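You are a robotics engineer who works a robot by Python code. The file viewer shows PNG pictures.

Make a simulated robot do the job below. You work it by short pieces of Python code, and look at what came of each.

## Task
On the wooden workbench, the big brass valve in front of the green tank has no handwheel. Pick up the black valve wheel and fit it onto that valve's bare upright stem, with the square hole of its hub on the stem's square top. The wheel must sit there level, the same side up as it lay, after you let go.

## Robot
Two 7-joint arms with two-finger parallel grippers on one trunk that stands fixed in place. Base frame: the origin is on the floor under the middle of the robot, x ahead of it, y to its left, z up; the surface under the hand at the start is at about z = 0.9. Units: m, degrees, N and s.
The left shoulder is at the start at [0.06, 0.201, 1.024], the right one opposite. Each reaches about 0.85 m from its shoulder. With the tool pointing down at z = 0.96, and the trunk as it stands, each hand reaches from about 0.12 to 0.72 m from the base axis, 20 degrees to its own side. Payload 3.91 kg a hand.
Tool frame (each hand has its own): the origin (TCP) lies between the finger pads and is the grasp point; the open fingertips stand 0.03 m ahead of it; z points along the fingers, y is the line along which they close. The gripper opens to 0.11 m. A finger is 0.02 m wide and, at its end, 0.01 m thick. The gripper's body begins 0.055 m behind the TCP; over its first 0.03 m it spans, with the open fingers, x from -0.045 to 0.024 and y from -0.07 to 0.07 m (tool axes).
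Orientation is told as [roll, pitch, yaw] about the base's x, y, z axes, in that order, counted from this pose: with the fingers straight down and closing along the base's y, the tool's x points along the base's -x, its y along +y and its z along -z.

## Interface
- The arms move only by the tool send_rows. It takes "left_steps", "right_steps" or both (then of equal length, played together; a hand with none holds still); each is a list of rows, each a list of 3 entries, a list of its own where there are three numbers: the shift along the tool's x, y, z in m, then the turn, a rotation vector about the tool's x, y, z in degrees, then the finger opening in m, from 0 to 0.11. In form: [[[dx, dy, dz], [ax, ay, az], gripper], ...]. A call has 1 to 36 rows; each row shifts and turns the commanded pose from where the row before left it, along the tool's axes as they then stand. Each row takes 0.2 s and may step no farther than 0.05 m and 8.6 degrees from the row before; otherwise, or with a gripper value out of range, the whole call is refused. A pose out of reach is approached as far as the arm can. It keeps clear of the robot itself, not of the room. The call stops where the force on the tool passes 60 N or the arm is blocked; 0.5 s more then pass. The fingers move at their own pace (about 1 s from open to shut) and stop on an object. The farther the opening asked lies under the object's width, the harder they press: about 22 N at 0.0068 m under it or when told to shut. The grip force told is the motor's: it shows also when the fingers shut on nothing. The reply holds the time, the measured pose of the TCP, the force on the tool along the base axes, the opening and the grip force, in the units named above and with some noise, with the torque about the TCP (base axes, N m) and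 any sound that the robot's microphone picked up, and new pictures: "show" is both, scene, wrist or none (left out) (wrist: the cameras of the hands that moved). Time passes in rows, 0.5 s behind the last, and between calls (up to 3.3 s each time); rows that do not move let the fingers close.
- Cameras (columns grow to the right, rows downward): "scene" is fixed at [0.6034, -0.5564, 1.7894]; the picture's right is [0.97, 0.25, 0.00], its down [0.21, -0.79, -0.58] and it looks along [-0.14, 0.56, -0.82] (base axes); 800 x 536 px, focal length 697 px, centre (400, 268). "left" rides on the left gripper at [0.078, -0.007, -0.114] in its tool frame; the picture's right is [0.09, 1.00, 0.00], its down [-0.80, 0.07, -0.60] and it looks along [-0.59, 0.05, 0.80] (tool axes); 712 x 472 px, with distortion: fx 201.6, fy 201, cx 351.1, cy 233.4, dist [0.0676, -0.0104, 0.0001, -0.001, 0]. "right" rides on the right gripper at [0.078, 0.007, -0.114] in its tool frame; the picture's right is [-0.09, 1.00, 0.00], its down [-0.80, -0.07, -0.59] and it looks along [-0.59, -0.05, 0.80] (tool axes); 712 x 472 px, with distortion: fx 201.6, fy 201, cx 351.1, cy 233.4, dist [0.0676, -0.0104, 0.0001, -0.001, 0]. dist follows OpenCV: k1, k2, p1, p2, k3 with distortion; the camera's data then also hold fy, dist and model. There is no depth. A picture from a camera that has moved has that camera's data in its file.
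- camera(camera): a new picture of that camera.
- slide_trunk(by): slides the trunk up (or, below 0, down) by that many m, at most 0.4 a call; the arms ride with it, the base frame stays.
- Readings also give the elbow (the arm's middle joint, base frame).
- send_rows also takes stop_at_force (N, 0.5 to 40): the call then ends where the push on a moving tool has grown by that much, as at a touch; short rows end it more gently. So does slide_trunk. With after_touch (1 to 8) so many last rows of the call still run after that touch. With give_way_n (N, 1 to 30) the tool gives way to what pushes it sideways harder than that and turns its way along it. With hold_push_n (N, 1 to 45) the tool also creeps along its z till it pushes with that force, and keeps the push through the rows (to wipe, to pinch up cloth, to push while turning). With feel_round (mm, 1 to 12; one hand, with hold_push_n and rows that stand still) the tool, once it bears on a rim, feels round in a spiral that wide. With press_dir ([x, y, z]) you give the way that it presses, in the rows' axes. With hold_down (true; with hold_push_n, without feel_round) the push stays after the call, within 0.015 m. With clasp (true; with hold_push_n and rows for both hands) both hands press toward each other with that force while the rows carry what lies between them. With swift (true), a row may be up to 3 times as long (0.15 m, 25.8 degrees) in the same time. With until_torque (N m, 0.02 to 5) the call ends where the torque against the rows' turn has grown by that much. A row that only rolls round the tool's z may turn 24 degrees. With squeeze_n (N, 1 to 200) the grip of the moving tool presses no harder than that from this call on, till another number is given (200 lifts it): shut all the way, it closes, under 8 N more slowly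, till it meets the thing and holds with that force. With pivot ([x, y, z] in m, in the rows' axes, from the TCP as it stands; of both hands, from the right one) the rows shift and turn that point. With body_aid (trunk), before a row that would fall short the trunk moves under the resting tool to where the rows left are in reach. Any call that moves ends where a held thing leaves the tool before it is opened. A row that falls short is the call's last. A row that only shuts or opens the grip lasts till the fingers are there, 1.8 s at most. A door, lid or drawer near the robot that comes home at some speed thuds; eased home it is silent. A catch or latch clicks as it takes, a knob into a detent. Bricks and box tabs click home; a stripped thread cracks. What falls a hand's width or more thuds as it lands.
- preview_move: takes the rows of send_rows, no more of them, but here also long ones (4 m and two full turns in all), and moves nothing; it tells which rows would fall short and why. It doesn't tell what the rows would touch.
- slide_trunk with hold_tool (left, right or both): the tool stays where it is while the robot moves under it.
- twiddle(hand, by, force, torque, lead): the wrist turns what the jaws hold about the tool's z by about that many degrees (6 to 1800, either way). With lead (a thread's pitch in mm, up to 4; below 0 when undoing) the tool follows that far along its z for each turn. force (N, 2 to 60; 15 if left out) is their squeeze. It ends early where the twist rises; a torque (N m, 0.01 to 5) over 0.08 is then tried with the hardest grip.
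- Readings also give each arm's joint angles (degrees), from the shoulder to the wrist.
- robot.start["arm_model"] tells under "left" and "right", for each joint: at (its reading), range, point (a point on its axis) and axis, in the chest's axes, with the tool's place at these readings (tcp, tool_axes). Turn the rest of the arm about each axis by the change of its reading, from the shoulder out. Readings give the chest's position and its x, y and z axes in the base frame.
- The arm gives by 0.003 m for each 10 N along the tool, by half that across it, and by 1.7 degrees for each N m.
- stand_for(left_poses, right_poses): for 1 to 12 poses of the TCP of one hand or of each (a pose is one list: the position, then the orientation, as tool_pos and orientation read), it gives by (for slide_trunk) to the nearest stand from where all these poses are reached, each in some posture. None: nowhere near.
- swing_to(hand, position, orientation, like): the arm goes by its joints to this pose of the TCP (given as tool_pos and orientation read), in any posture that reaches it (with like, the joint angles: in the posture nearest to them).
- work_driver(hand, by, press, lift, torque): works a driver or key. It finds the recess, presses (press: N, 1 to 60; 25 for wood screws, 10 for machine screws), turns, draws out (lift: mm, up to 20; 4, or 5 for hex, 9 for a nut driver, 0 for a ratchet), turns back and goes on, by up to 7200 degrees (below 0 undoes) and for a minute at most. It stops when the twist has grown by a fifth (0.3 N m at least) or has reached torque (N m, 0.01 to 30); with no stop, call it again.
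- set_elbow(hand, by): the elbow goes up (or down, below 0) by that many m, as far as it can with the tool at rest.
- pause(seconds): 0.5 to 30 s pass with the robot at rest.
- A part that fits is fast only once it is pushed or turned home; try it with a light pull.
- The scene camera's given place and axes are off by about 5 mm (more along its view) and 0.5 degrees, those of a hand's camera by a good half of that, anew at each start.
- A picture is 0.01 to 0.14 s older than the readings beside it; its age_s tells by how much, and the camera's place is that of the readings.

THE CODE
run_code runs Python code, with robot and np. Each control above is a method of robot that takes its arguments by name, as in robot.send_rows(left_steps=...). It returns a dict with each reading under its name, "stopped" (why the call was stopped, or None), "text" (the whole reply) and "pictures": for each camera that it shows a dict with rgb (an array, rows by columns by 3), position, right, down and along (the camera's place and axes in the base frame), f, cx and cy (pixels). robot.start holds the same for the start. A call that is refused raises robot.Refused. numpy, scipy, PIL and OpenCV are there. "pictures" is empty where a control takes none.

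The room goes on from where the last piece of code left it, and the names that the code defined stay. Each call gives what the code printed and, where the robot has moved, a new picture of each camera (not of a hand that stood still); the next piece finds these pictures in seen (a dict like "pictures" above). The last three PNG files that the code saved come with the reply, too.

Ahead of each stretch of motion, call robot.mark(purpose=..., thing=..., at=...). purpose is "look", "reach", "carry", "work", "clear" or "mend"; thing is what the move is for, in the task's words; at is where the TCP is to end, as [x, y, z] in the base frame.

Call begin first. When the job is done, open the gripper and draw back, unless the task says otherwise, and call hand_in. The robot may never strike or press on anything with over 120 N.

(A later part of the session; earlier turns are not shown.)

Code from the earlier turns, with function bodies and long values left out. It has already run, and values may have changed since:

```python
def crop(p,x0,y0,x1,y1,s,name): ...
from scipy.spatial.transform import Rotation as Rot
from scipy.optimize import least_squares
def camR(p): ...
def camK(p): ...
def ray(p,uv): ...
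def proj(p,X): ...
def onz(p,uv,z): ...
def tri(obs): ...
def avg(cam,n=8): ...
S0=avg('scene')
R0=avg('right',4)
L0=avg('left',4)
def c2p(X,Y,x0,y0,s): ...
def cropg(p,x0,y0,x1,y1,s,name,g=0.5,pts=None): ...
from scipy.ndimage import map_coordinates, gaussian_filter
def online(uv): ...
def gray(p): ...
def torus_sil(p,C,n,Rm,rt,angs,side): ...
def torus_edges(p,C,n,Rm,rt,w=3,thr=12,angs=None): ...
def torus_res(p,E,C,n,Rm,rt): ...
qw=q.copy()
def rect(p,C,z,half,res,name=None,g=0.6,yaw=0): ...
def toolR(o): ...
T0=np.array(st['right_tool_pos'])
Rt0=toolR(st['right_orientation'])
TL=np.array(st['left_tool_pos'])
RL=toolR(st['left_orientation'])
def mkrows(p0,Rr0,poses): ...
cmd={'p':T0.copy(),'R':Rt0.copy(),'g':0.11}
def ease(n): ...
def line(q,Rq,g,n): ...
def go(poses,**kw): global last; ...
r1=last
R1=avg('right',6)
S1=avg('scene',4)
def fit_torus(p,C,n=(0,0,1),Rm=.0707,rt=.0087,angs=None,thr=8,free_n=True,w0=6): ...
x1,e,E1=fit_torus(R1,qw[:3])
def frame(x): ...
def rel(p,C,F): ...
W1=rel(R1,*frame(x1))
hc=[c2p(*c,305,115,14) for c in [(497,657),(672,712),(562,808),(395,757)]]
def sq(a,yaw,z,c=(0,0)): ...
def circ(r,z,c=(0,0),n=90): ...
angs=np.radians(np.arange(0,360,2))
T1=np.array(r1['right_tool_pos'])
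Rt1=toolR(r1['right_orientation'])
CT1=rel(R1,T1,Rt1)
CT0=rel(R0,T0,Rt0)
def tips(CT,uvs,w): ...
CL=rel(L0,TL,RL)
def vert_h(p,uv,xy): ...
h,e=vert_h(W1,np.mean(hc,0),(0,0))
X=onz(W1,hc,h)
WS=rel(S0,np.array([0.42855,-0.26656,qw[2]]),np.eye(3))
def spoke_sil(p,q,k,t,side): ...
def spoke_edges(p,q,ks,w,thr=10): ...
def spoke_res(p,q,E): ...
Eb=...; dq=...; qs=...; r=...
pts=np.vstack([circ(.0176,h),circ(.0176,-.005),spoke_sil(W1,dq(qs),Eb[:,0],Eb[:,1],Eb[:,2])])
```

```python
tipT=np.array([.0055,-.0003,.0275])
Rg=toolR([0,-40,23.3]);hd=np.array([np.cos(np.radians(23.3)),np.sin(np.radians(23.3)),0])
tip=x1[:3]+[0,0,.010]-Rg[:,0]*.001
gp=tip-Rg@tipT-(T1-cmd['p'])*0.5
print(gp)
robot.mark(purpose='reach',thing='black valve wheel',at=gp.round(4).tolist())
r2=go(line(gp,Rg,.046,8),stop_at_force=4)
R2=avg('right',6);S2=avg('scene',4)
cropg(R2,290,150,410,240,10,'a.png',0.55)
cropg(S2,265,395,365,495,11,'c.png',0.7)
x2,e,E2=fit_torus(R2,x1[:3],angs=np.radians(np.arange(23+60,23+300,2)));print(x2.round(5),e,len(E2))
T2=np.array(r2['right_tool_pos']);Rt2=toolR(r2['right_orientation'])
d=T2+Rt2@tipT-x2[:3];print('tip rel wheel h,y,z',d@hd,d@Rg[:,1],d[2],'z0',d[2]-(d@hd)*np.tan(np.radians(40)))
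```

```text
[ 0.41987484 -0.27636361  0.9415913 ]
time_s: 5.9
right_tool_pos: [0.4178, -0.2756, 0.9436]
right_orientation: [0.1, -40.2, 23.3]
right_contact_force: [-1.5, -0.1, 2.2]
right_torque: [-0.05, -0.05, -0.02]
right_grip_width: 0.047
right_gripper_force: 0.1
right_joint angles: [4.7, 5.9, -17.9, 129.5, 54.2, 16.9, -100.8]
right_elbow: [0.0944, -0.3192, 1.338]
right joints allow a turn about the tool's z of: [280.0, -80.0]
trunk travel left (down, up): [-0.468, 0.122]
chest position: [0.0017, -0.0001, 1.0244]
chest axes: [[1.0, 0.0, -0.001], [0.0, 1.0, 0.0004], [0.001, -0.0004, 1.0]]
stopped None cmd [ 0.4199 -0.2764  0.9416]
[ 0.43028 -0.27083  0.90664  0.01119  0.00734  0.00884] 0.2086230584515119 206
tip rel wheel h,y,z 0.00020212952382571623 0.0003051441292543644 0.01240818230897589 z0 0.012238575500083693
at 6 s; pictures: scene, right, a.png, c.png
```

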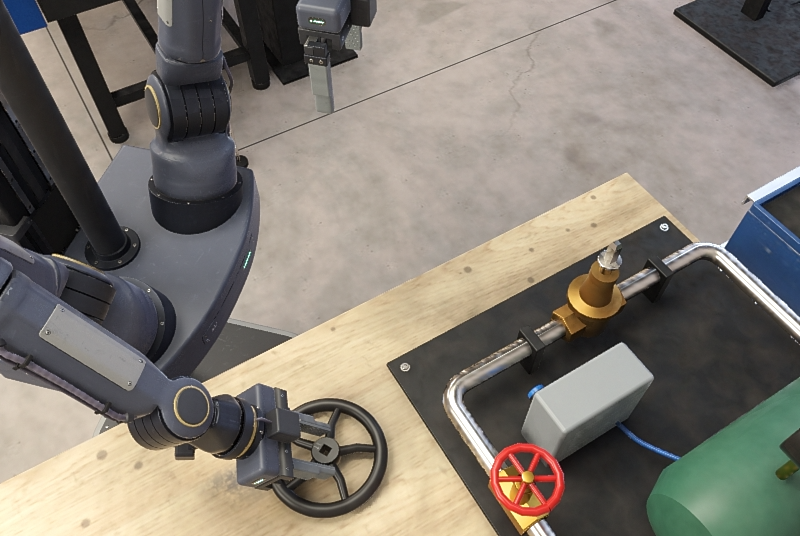

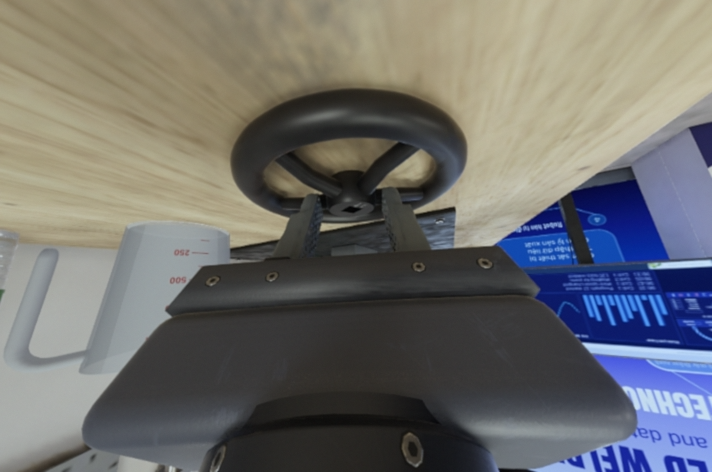

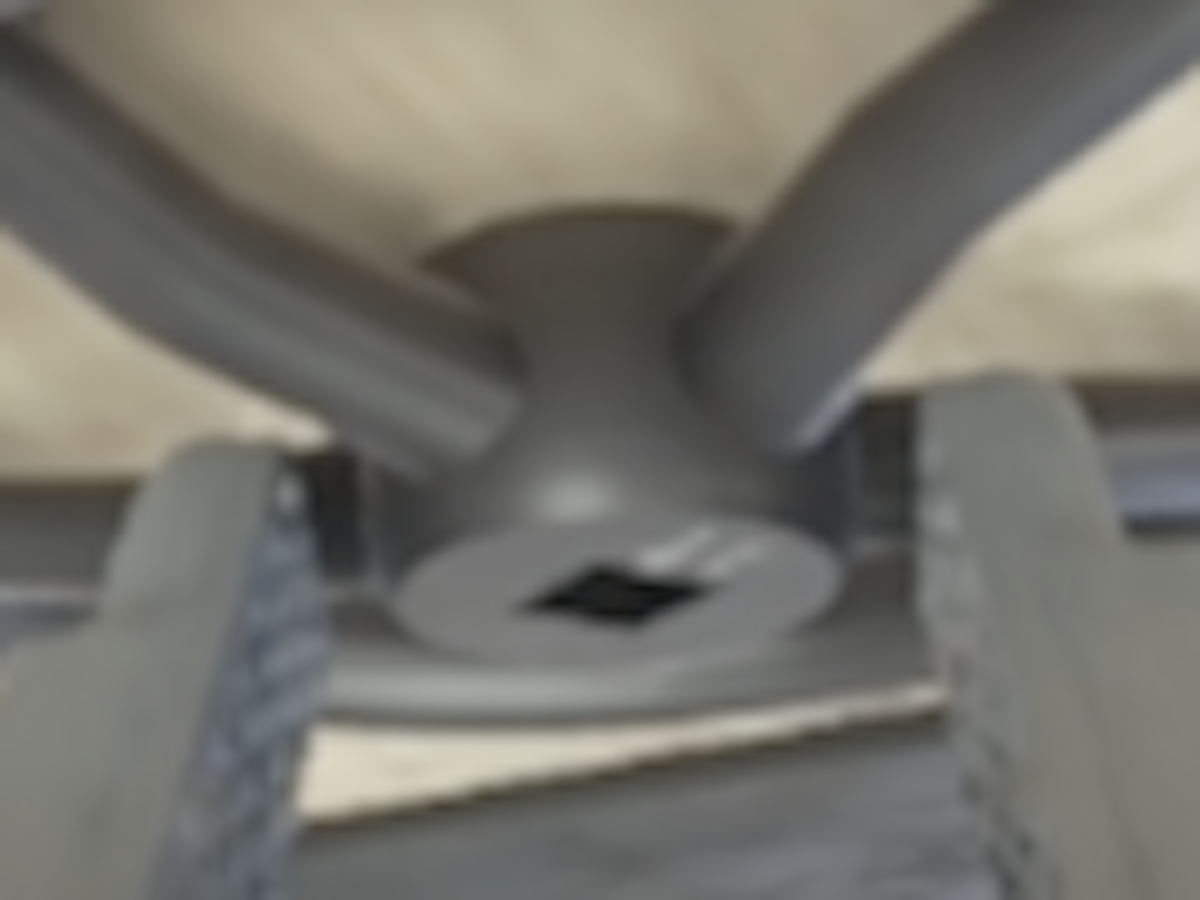

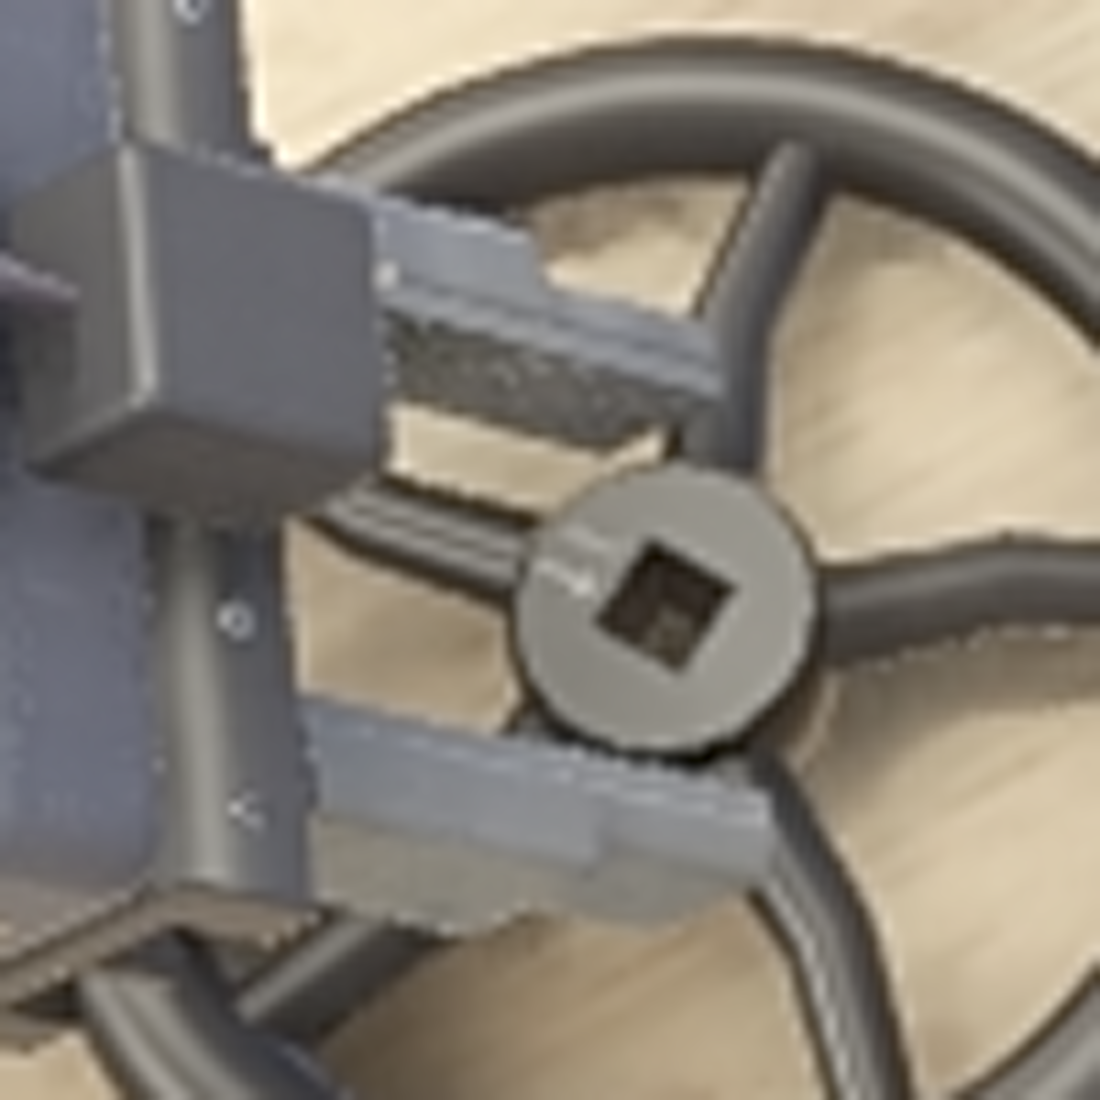

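```python
W2=rel(R2,*frame(x2))
Fh=np.c_[hd,Rg[:,1],[0,0,1]]
for nm,a,b in [('L front',(724,405),(918,600)),('L rear',(605,452),(920,385)),('R front',(772,792),(333,650))]:
    X,e=tri([(WS,c2p(*a,265,395,11)),(W2,c2p(*b,290,150,10))]);print(nm,(X@Fh*1000).round(1),e)
for nm,a,b in [('L front',(632,295),(1035,335)),('L rear',(500,362),(1046,122)),('R front',(697,795),(325,395))]:
    X,e=tri([(WS,c2p(*a,265,385,11)),(W1,c2p(*b,285,175,10))]);print(nm,((X+T2-T1)@Fh*1000).round(1),e)
```

```text
L front [ 9.3 23.8 17.7] [array([-0.  , -0.05]), array([-0.08, -0.02])]
L rear [-5.9 24.2  6.3] [array([0.02, 0.37]), array([0.6 , 0.18])]
R front [ 10.2 -23.9  17.8] [array([-0.03,  0.17]), array([0.25, 0.08])]
L front [ 8.5 31.  16.7] [array([0.05, 0.41]), array([0.62, 0.2 ])]
L rear [-7.9 30.4  5.9] [array([0.01, 0.06]), array([0.1 , 0.03])]
R front [ 10.5 -28.1  16.2] [array([ 0.05, -0.24]), array([-0.34, -0.12])]
at 6 s; pictures: none, as the robot has not moved
```

```python
robot.mark(purpose='reach',thing='black valve wheel',at=cmd['p'].round(4).tolist())
r3=go([(cmd['p'],cmd['R'],0.0)])
R3=avg('right',6);S3=avg('scene',4)
cropg(R3,290,150,410,240,10,'a.png',0.55)
cropg(S3,265,395,365,495,11,'c.png',0.7)
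x3,e,E3=fit_torus(R3,x2[:3],angs=np.radians(np.arange(23+60,23+300,2)));print(x3.round(5),e,len(E3))
```

```text
time_s: 7.1
right_tool_pos: [0.4176, -0.2758, 0.944]
right_orientation: [-0.1, -40.1, 23.0]
right_contact_force: [-2.3, -1.7, 3.5]
right_mean force: [-1.7, -1.08, 3.55]
right_torque: [-0.01, -0.05, -0.05]
right_grip_width: 0.0375
right_gripper_force: 22.4
right_joint angles: [4.3, 5.7, -18.0, 129.6, 53.2, 16.3, -99.3]
right_elbow: [0.0948, -0.3195, 1.3355]
right joints allow a turn about the tool's z of: [280.0, -80.0]
trunk travel left (down, up): [-0.468, 0.122]
chest position: [0.0015, -0.0001, 1.0243]
chest axes: [[1.0, 0.0, -0.0008], [0.0, 1.0, 0.0005], [0.0008, -0.0005, 1.0]]
stopped None cmd [ 0.4199 -0.2764  0.9416]
[ 0.4322  -0.27002  0.90673  0.01076  0.00887  0.00887] 0.1997490283709682 212
at 7 s; pictures: scene, right, a.png, c.png
```

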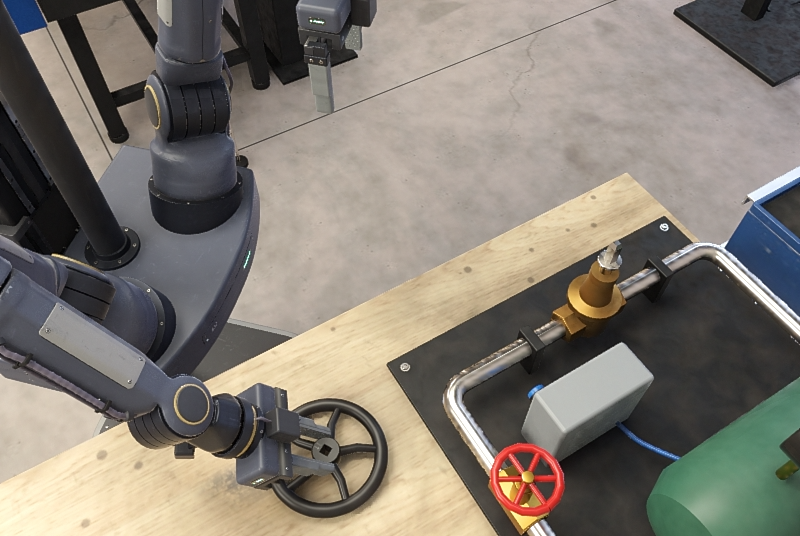

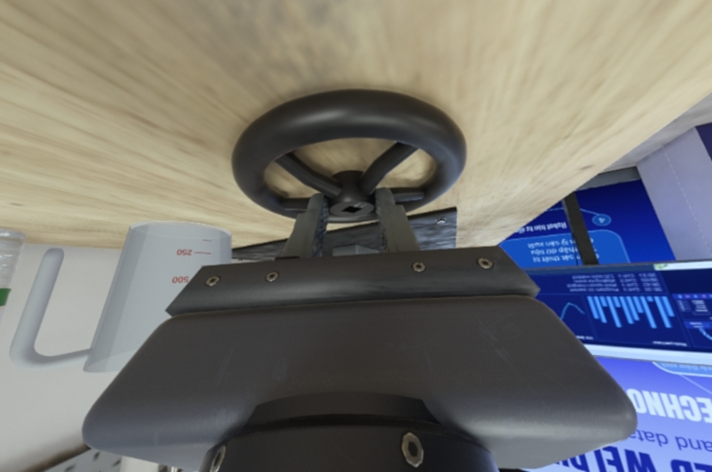

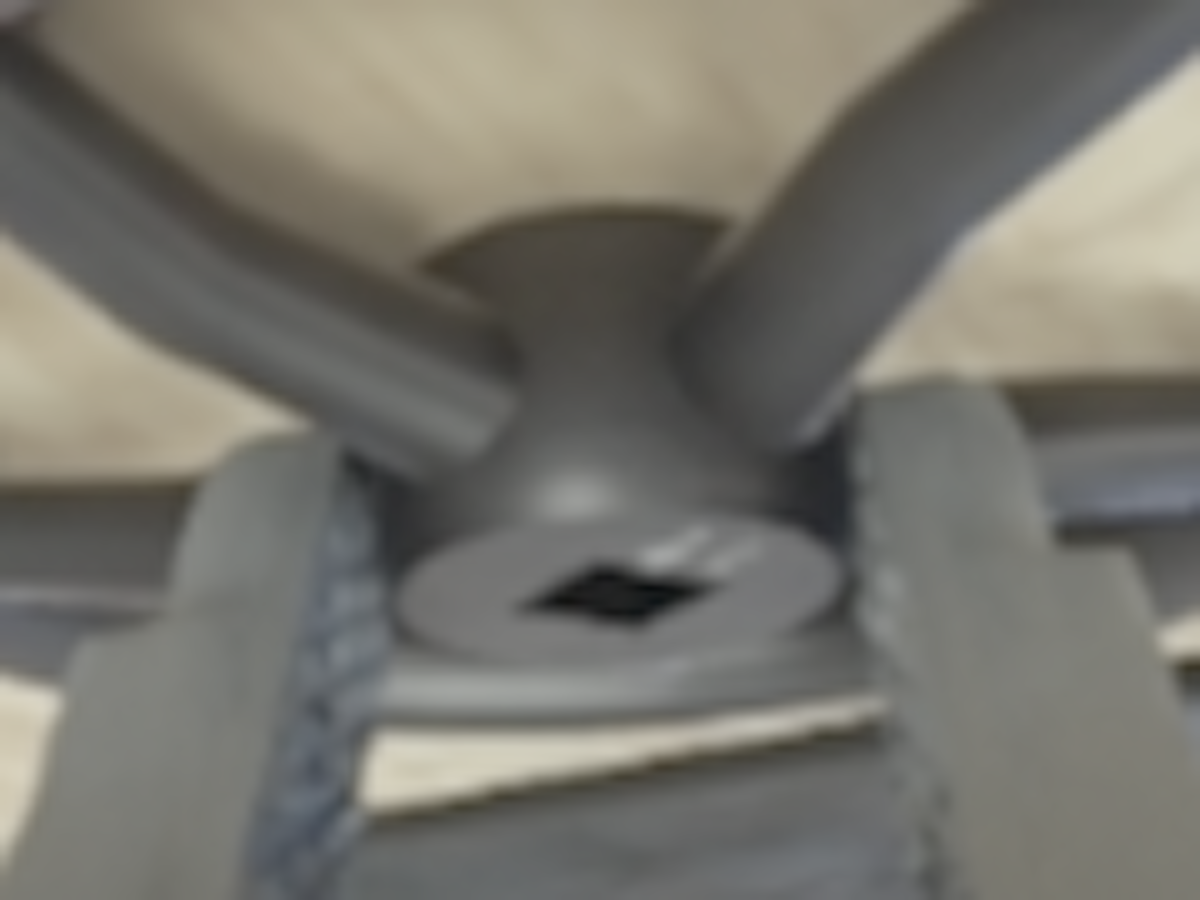

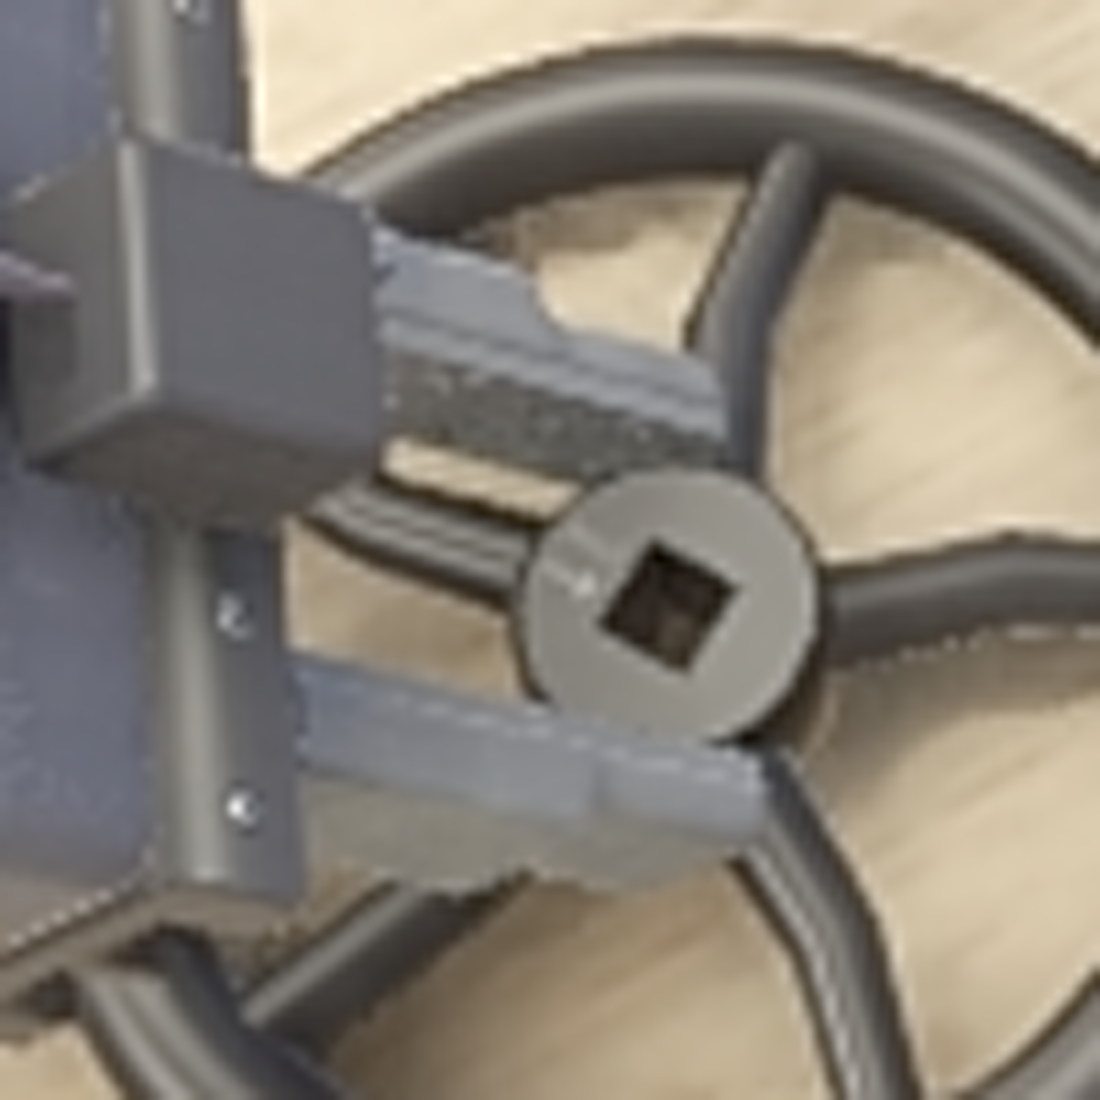

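```python
robot.mark(purpose='carry',thing='black valve wheel',at=(cmd['p']+[0,0,.1]).round(4).tolist())
r4=robot.slide_trunk(by=0.1);print(r4['text']);cmd['p']=cmd['p']+[0,0,.1]
R4=avg('right',6);S4=avg('scene',4)
cropg(R4,290,150,410,240,10,'a.png',0.55)
cropg(R4,200,70,520,280,4,'b.png',0.7,proj(R4,[[.728,.006,z] for z in np.arange(.95,1.113,.01)]))
```

```text
time_s: 8.3
left_tool_pos: [0.3698, 0.083, 1.2945]
left_orientation: [0.0, 0.2, 0.1]
left_contact_force: [-0.2, -0.2, 0.9]
left_torque: [0.04, -0.02, -0.02]
left_grip_width: 0.11
left_gripper_force: 0.1
left_joint angles: [-43.4, 16.6, -4.0, 63.3, -15.4, 112.4, 35.2]
left_elbow: [0.1314, 0.2494, 1.3823]
right_tool_pos: [0.4188, -0.2758, 0.9809]
right_orientation: [-0.2, -40.3, 23.2]
right_contact_force: [0.1, 0.0, 0.0]
right_torque: [0.0, 0.0, -0.01]
right_grip_width: 0.0
right_gripper_force: 5.1
right_joint angles: [2.7, 4.5, -18.8, 129.3, 48.9, 16.5, -94.6]
right_elbow: [0.0861, -0.3193, 1.3693]
trunk travel left (down, up): [-0.499, 0.091]
chest position: [0.0011, 0.0001, 1.0534]
chest axes: [[1.0, -0.0001, -0.0017], [0.0001, 1.0, 0.0007], [0.0017, -0.0007, 1.0]]
stopped: the held thing left the tool; the commanded pose is now the measured one
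at 8 s; pictures: scene, right, left, a.png, b.png
```

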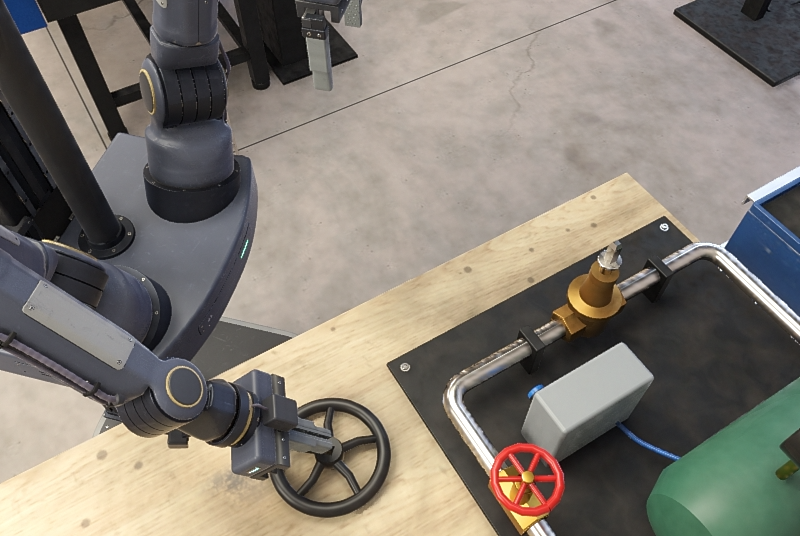

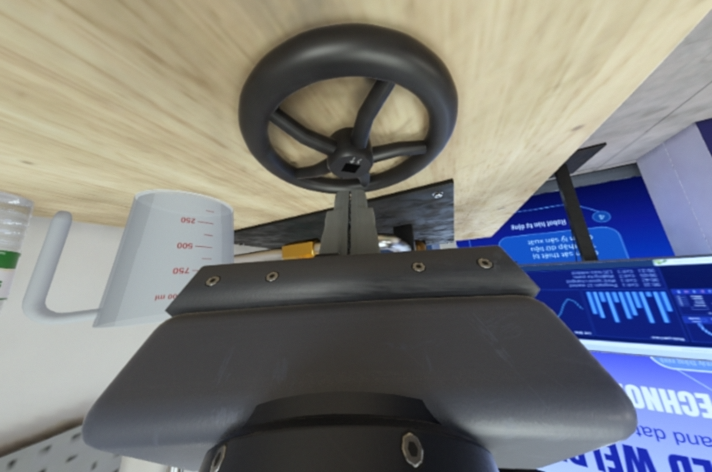

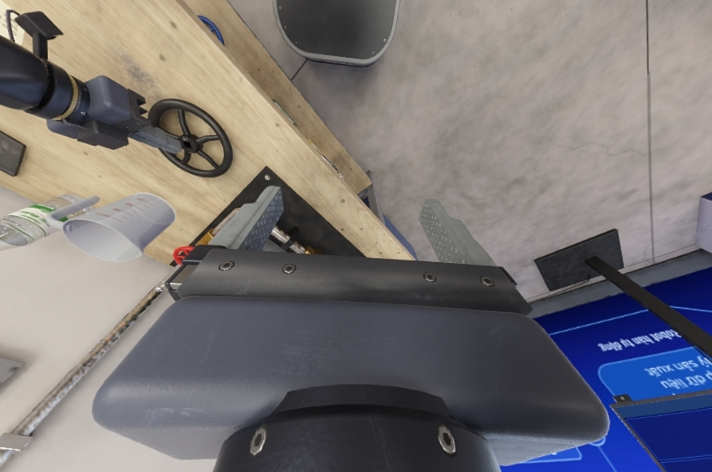

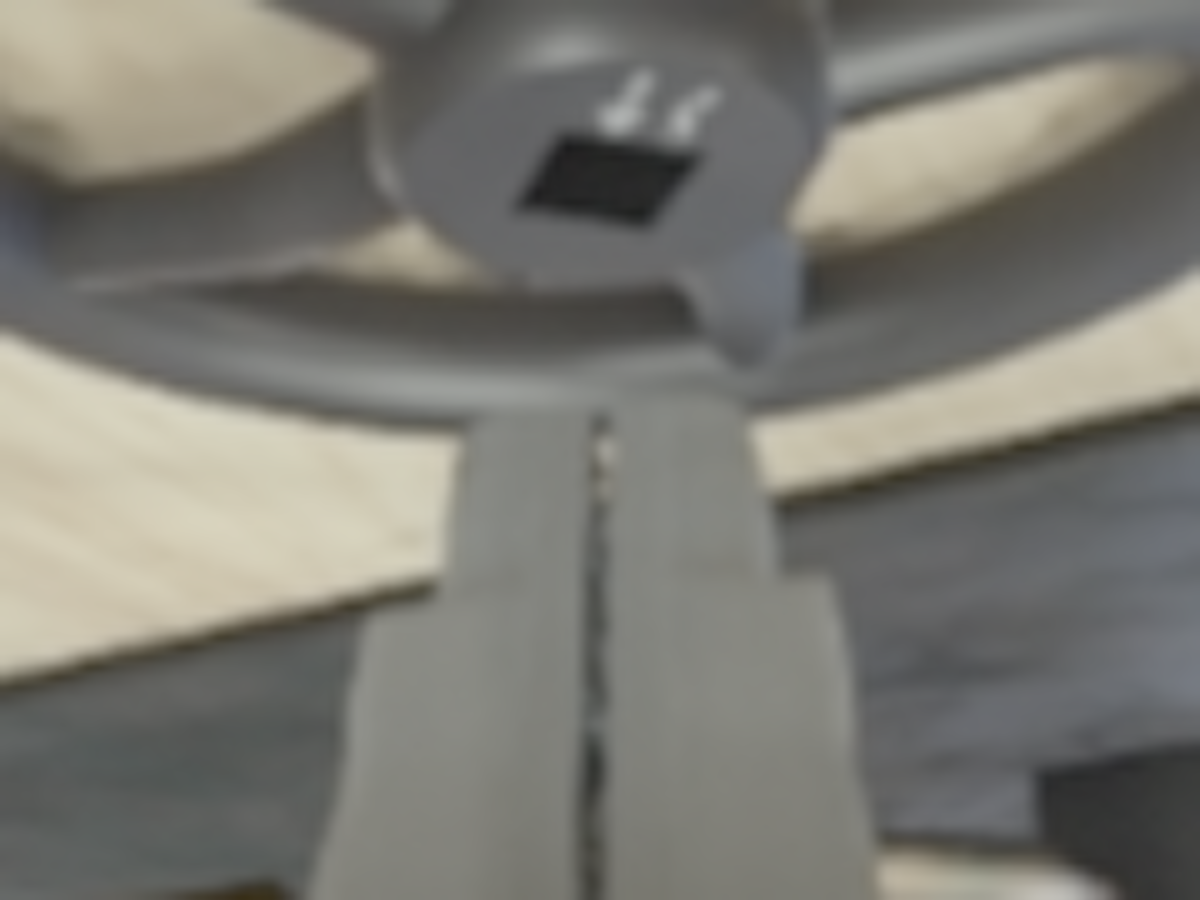

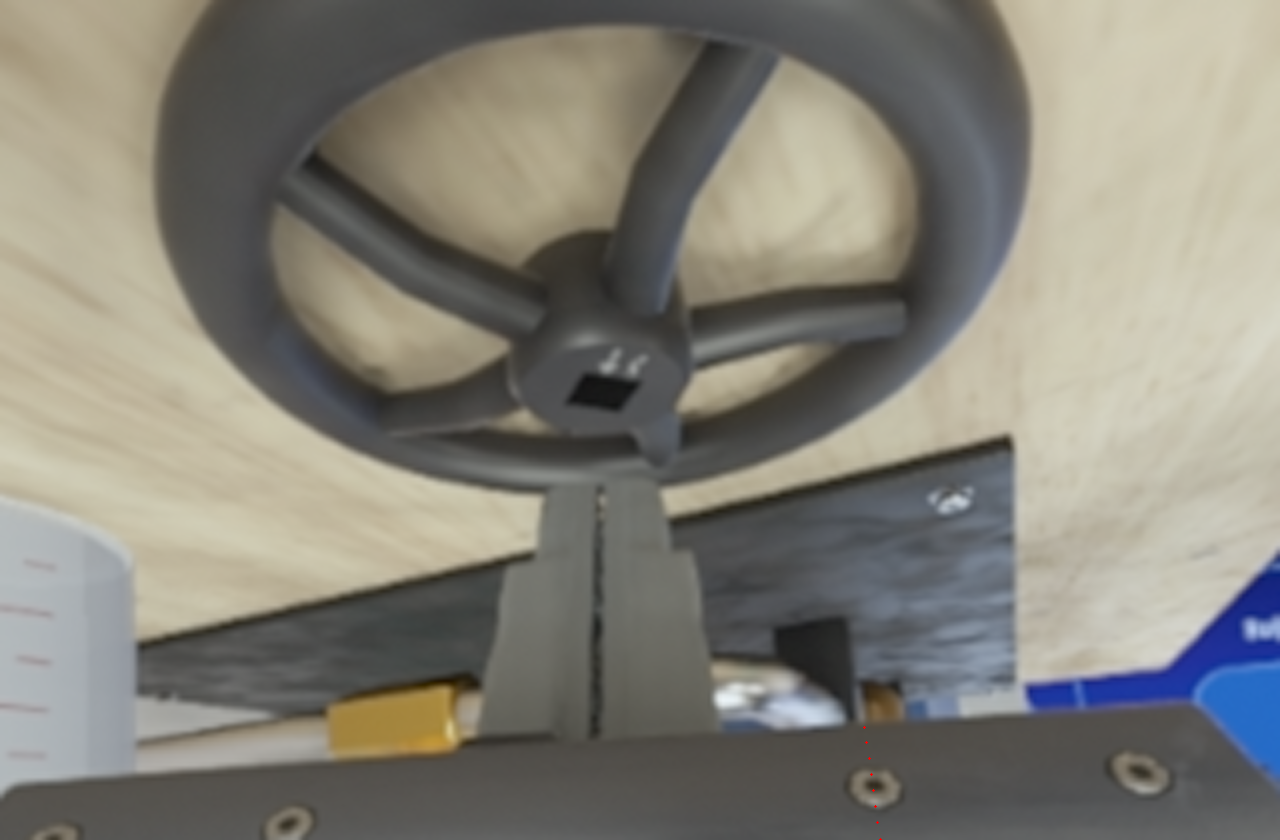

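```python
def sync(r):
    cmd['p']=np.array(r['right_tool_pos']);cmd['R']=toolR(r['right_orientation'])
sync(r4)
x4,e,E4=fit_torus(R4,x1[:3]+[.004,.001,0]);print(x4.round(5),e,len(E4))
W4=rel(R4,*frame(x4))
def fit_yaw(W,d0,ks,thr=10):
    d=d0
    for w in (4,3,2,2):
        qq=lambda d:qs[:6]+np.array([1,0,1,0,0,0])*d
        E=spoke_edges(W,qq(d),ks,w,thr); r=least_squares(lambda y:spoke_res(W,qq(y[0]),E),[d],loss='cauchy',f_scale=.4);d=r.x[0]
    return d,np.median(abs(r.fun)),len(E)
d4=fit_yaw(W4,13,[1,2,3,4]);print(d4)
def spoke_pts(k,d):
    a0,z0,a1,z1,ra,rb=qs[:6];t=np.linspace(0,1,45)[:,None]
    A=np.array([.018*np.cos(np.radians(a0+d+72*k)),.018*np.sin(np.radians(a0+d+72*k)),z0]);B=np.array([.04*np.cos(np.radians(a1+d+72*k)),.04*np.sin(np.radians(a1+d+72*k)),z1])
    return A+(B-A)*t,ra+(rb-ra)*t[:,0]
def gaps(q,t,d,info=False):
    yaw,h,y,w=q;R=toolR([0,-t,yaw]);hd=np.array([np.cos(np.radians(yaw)),np.sin(np.radians(yaw)),0])
    tip=hd*h+R[:,1]*y+[0,0,-.0084+.01*np.sin(np.radians(t))];out=[]
    for k,s in((1,1),(2,1),(3,-1),(4,-1)):
        Pp,rr=spoke_pts(k,d);L=(Pp-tip)@R;L[:,1]*=s
        Cl=np.clip(L,[-.01,w/2,-.1],[.01,w/2+.01,0]);g=np.linalg.norm(L-Cl,axis=1)-rr;out.append(g.min())
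        if info: print('  spoke',k,'contact on finger',(Cl[g.argmin()]*1000).round(1),'gap',round(g.min()*1000,1))
    return np.array(out)*1000
for t in (20,24):
    r=least_squares(lambda q:gaps(q,t,d4[0]),[37,-.005,0,.046],x_scale=[1,.001,.001,.001]);print(t,r.x);gaps(r.x,t,d4[0],True)
qk=r.x
gaps(qk+[0,.0015,0,.024],24,d4[0],True)
print(robot.stand_for(right_poses=[[.708,.008,1.155,0,-23,-5]])['text'])
```

```text
[ 0.4343  -0.27071  0.90772  0.00939  0.00808  0.00877] 0.1957047585013229 205
(np.float64(12.614953445816221), np.float64(0.10934103784190838), 60)
20 [ 3.67398251e+01 -5.69589201e-03 -8.16271413e-04  4.43517490e-02]
  spoke 1 contact on finger [-10.   22.2  -7.1] gap -0.0
  spoke 2 contact on finger [ 10.   22.2 -16.6] gap -0.0
  spoke 3 contact on finger [ 10.   22.2 -16.6] gap 0.0
  spoke 4 contact on finger [-10.   22.2  -7.2] gap -0.0
24 [ 3.68986014e+01 -5.35133920e-03 -8.26223379e-04  4.51889422e-02]
  spoke 1 contact on finger [-10.   22.6  -5.4] gap -0.0
  spoke 2 contact on finger [ 10.   22.6 -17.1] gap 0.0
  spoke 3 contact on finger [ 10.   22.6 -17.3] gap -0.0
  spoke 4 contact on finger [-10.   22.6  -5.6] gap 0.0
  spoke 1 contact on finger [-10.   34.6  -3.6] gap 0.6
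  spoke 2 contact on finger [ 10.   34.6 -18.8] gap 11.2
  spoke 3 contact on finger [ 10.   34.6 -19.2] gap 10.0
  spoke 4 contact on finger [-10.   34.6  -2.7] gap 3.2
by: None
at 8 s; pictures: scene
```

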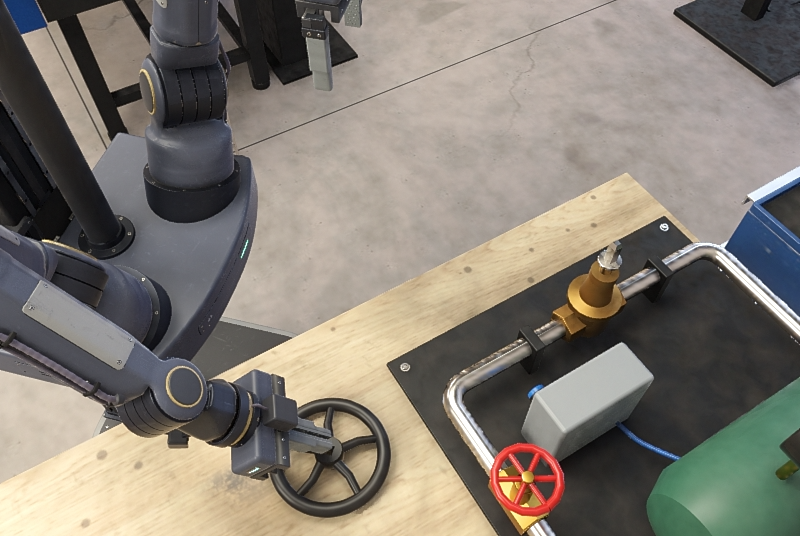

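```python
tipT=np.array([.0047,-.0003,.029])
for yaw in(-4,14):
  for t in (18,21,24,27):
    Rp=toolR([0,-t,yaw]);hdp=np.array([np.cos(np.radians(yaw)),np.sin(np.radians(yaw)),0])
    pl=np.array([.728,.006,1.122-.09])-hdp*.0054-Rp@tipT
    poses=[(cmd['p']+[.05,.05,.1],cmd['R'],.06),(pl,Rp,.06),(pl-[0,0,.045],Rp,.06)]
    wr=pl-Rp[:,2]*.205
    print(yaw,t,round(np.linalg.norm(wr-[.06,-.201,1.054]),4),robot.preview_move(right_steps=mkrows(cmd['p'],cmd['R'],poses))['text'])
```

```text
-4 18 0.6632 right hand would fall short: row 2 (row 2: joint 4 at its end (1 is at the shoulder); short by 0.011 m and 1.0 degrees; another posture of the arm reaches the last pose; with body_aid the robot looks for a place from which the rows are in reach)
-4 21 0.6519 every row is in reach
-4 24 0.6407 every row is in reach
-4 27 0.6295 every row is in reach
14 18 0.658 right hand would fall short: row 2 (row 2: joint 4 at its end (1 is at the shoulder); short by 0.007 m and 1.0 degrees; another posture of the arm reaches the last pose; with body_aid the robot looks for a place from which the rows are in reach)
14 21 0.6458 every row is in reach
14 24 0.6336 every row is in reach
14 27 0.6214 every row is in reach
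at 8 s; pictures: scene
```

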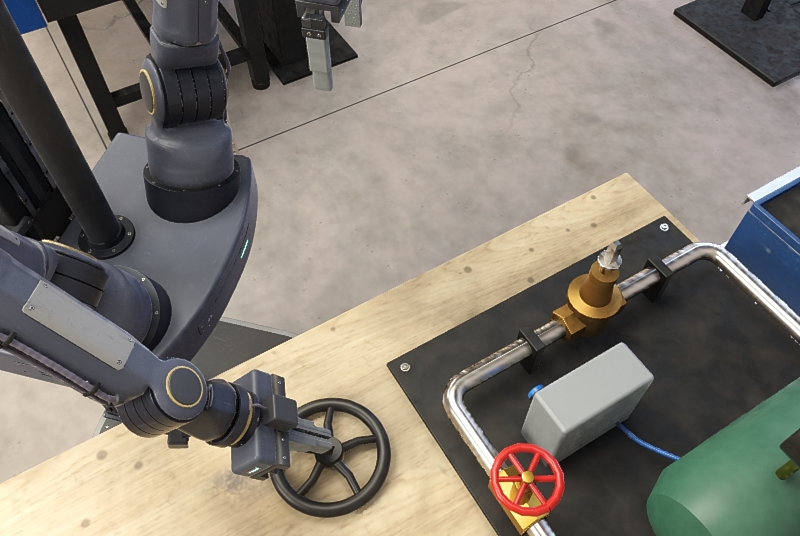

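```python
tl=25
qk=least_squares(lambda q:gaps(q,tl,d4[0]),qk,x_scale=[1,.001,.001,.001]).x;print(qk)
Rg=toolR([0,-tl,qk[0]]);hd=np.array([np.cos(np.radians(qk[0])),np.sin(np.radians(qk[0])),0])
def ktarget(C): return C+hd*(qk[1]+.0012)+Rg[:,1]*qk[2]+[0,0,-.0085+.01*np.sin(np.radians(tl))]-Rg@tipT
gp=ktarget(np.r_[x4[:2],.907]);pre=gp-Rg[:,2]*.036
print(gp,pre)
poses=[(p,R,.068) for p,R,g in line(pre,Rg,.068,6)]
robot.mark(purpose='mend',thing='black valve wheel',at=pre.round(4).tolist())
r5=go(poses)
R5=avg('right',6);S5=avg('scene',4)
x5,e,E5=fit_torus(R5,x4[:3],angs=np.radians(np.arange(37+50,37+310,2)));print(x5.round(5),e,len(E5))
W5=rel(R5,*frame(x5));print(fit_yaw(W5,d4[0],[1,2,3,4]))
cropg(R5,230,70,470,270,5,'a.png',0.6)
```

```text
[ 3.69379947e+01 -5.28724453e-03 -8.29224944e-04  4.54337100e-02]
[ 0.42496153 -0.27839515  0.93099541] [ 0.41280098 -0.28753817  0.96362249]
time_s: 9.9
right_tool_pos: [0.4109, -0.2873, 0.9632]
right_orientation: [0.0, -25.1, 36.7]
right_contact_force: [0.1, 0.7, 0.0]
right_torque: [0.03, 0.01, 0.0]
right_grip_width: 0.0677
right_gripper_force: 0.0
right_joint angles: [-5.3, 10.4, -26.8, 119.8, 14.4, 31.5, -71.7]
right_elbow: [0.119, -0.3099, 1.3686]
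right joints allow a turn about the tool's z of: [290.0, -110.0]
trunk travel left (down, up): [-0.499, 0.091]
chest position: [0.002, 0.0001, 1.0545]
chest axes: [[1.0, 0.0, -0.0013], [0.0, 1.0, 0.0005], [0.0013, -0.0005, 1.0]]
stopped None cmd [ 0.4128 -0.2875  0.9636]
[ 0.43585 -0.27113  0.90868  0.01389  0.00884  0.0086 ] 0.19523118085689964 202
(np.float64(12.745119743472706), np.float64(0.11122728963987524), 63)
at 10 s; pictures: scene, right, a.png
```

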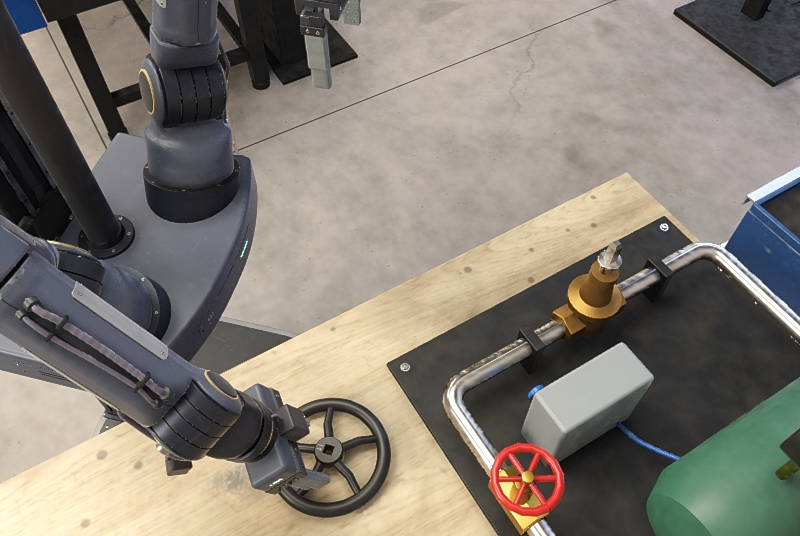

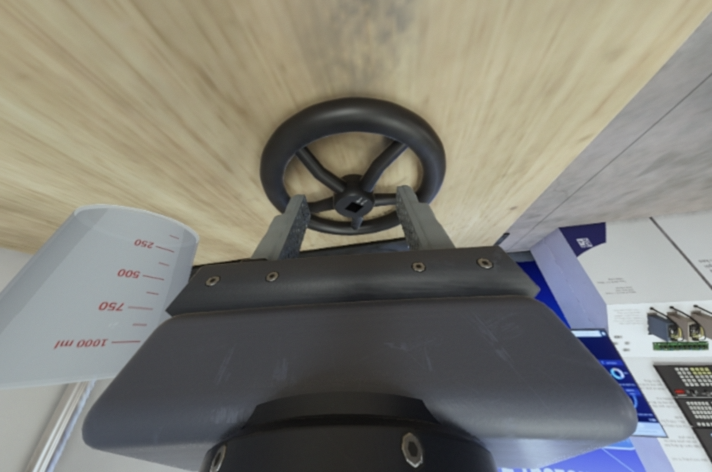

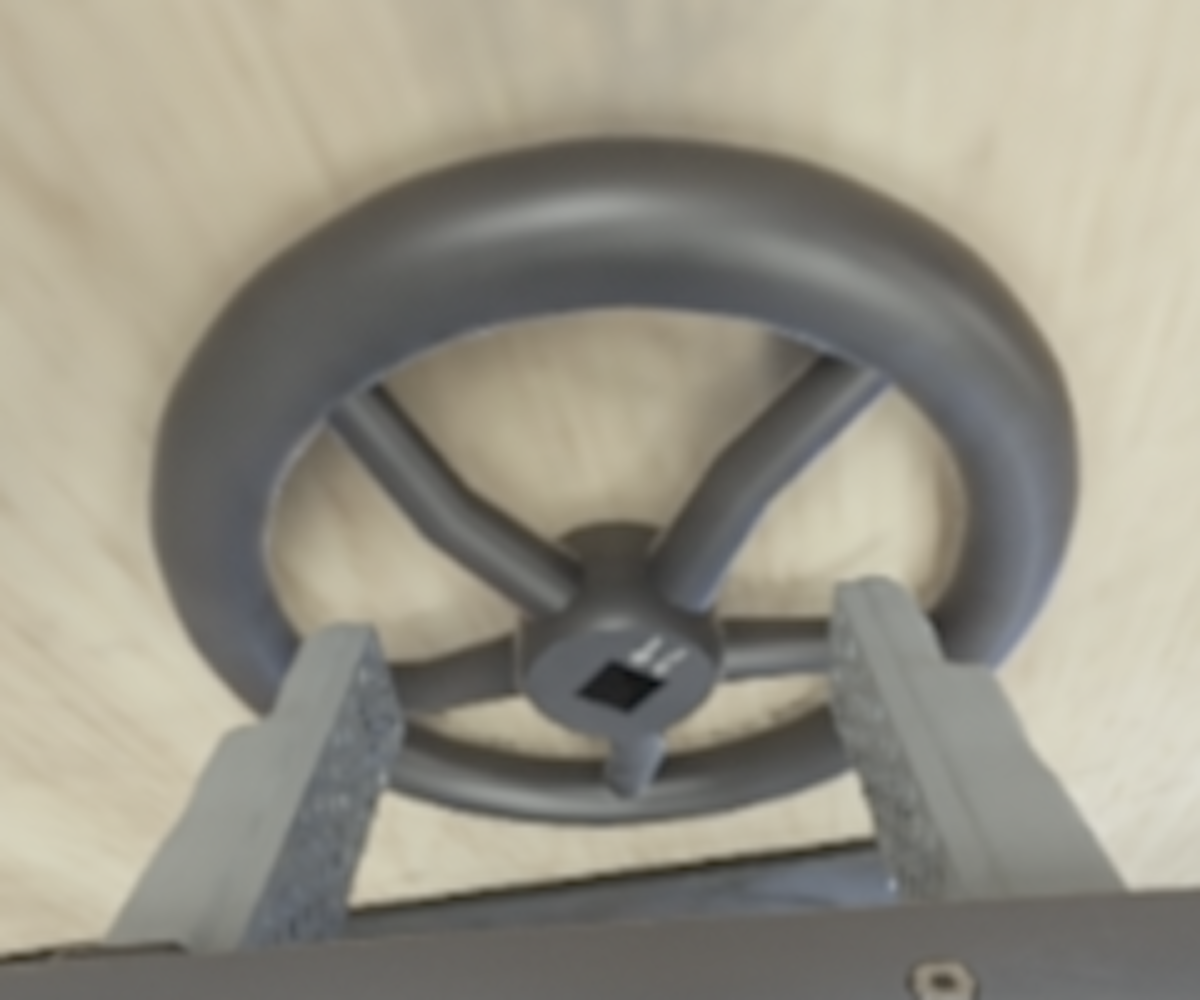

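```python
CTp=(CT0['position']+CT1['position'])/2;CTR=Rot.from_matrix([camR(CT0),camR(CT1)]).mean().as_matrix()
def tool_of(p):
    R=camR(p)@CTR.T;return p['position']-R@CTp,R
Tc,Rc=tool_of(R5);tipw=Tc+Rc@tipT
want=x5[:3]+hd*(qk[1]+.0008)+Rg[:,1]*qk[2]+[0,0,-.0087+.01*np.sin(np.radians(tl))]
dv=want-tipw;print(dv,Rg.T@dv,Tc)
gp=cmd['p']+dv
robot.mark(purpose='mend',thing='black valve wheel',at=gp.round(4).tolist())
r6=go(line(gp,Rg,.068,7),stop_at_force=4)
R6=avg('right',6);S6=avg('scene',4)
def wheel_in(p,C,yaw,d):
    x,e,E=fit_torus(p,C,angs=np.radians(np.r_[np.arange(yaw+66,yaw+294,2),np.arange(yaw-14,yaw+14,2)]))
    W=rel(p,*frame(x));dd=fit_yaw(W,d,[2,3]);Tc,Rc=tool_of(p);C,F=frame(x);h=np.array([np.cos(np.radians(yaw)),np.sin(np.radians(yaw)),0]);v=Tc+Rc@tipT-C
    print('wheel',x.round(4),round(e,2),len(E),'yaw',np.round(dd,2),'tip h,y,z',(np.array([v@h,v@np.cross([0,0,1],h),v[2]])*1000).round(1),'normal in tool',(Rc.T@F[:,2]).round(4))
    return x,dd[0]
x6,d6=wheel_in(R6,x5[:3],37,12.7)
cropg(R6,270,140,430,260,8,'a.png',0.55)
cropg(S6,275,405,375,505,10,'c.png',0.7)
```

```text
[ 0.0127098   0.00980342 -0.0325181 ] [-0.00080362  0.00019778  0.03625449] [ 0.41351428 -0.28883807  0.96500269]
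time_s: 12.0
right_tool_pos: [0.425, -0.2778, 0.9313]
right_orientation: [0.0, -25.1, 36.7]
right_contact_force: [0.4, -0.1, 0.3]
right_torque: [0.0, -0.02, -0.03]
right_grip_width: 0.0677
right_gripper_force: 0.0
right_joint angles: [-1.4, 16.8, -23.0, 119.8, 21.2, 25.8, -77.5]
right_elbow: [0.155, -0.3125, 1.36]
right joints allow a turn about the tool's z of: [290.0, -170.0]
trunk travel left (down, up): [-0.499, 0.091]
chest position: [0.0021, 0.0001, 1.0545]
chest axes: [[1.0, 0.0, -0.0014], [0.0, 1.0, 0.0005], [0.0014, -0.0005, 1.0]]
stopped None cmd [ 0.4255 -0.2777  0.9311]
code5:19: RuntimeWarning: invalid value encountered in arccos
  a=(v*rad).sum(1); b=v@n; ph=np.arctan2(b,a); dd=np.arccos(-rt/np.hypot(a,b))
wheel [ 0.4351 -0.2704  0.9089  0.0101  0.0122  0.0087] 0.2 185 yaw [12.81  0.1  31.  ] tip h,y,z [-4.4 -1.1 -4. ] normal in tool [-4.360e-01  5.000e-04 -8.999e-01]
at 12 s; pictures: scene, right, a.png, c.png
```

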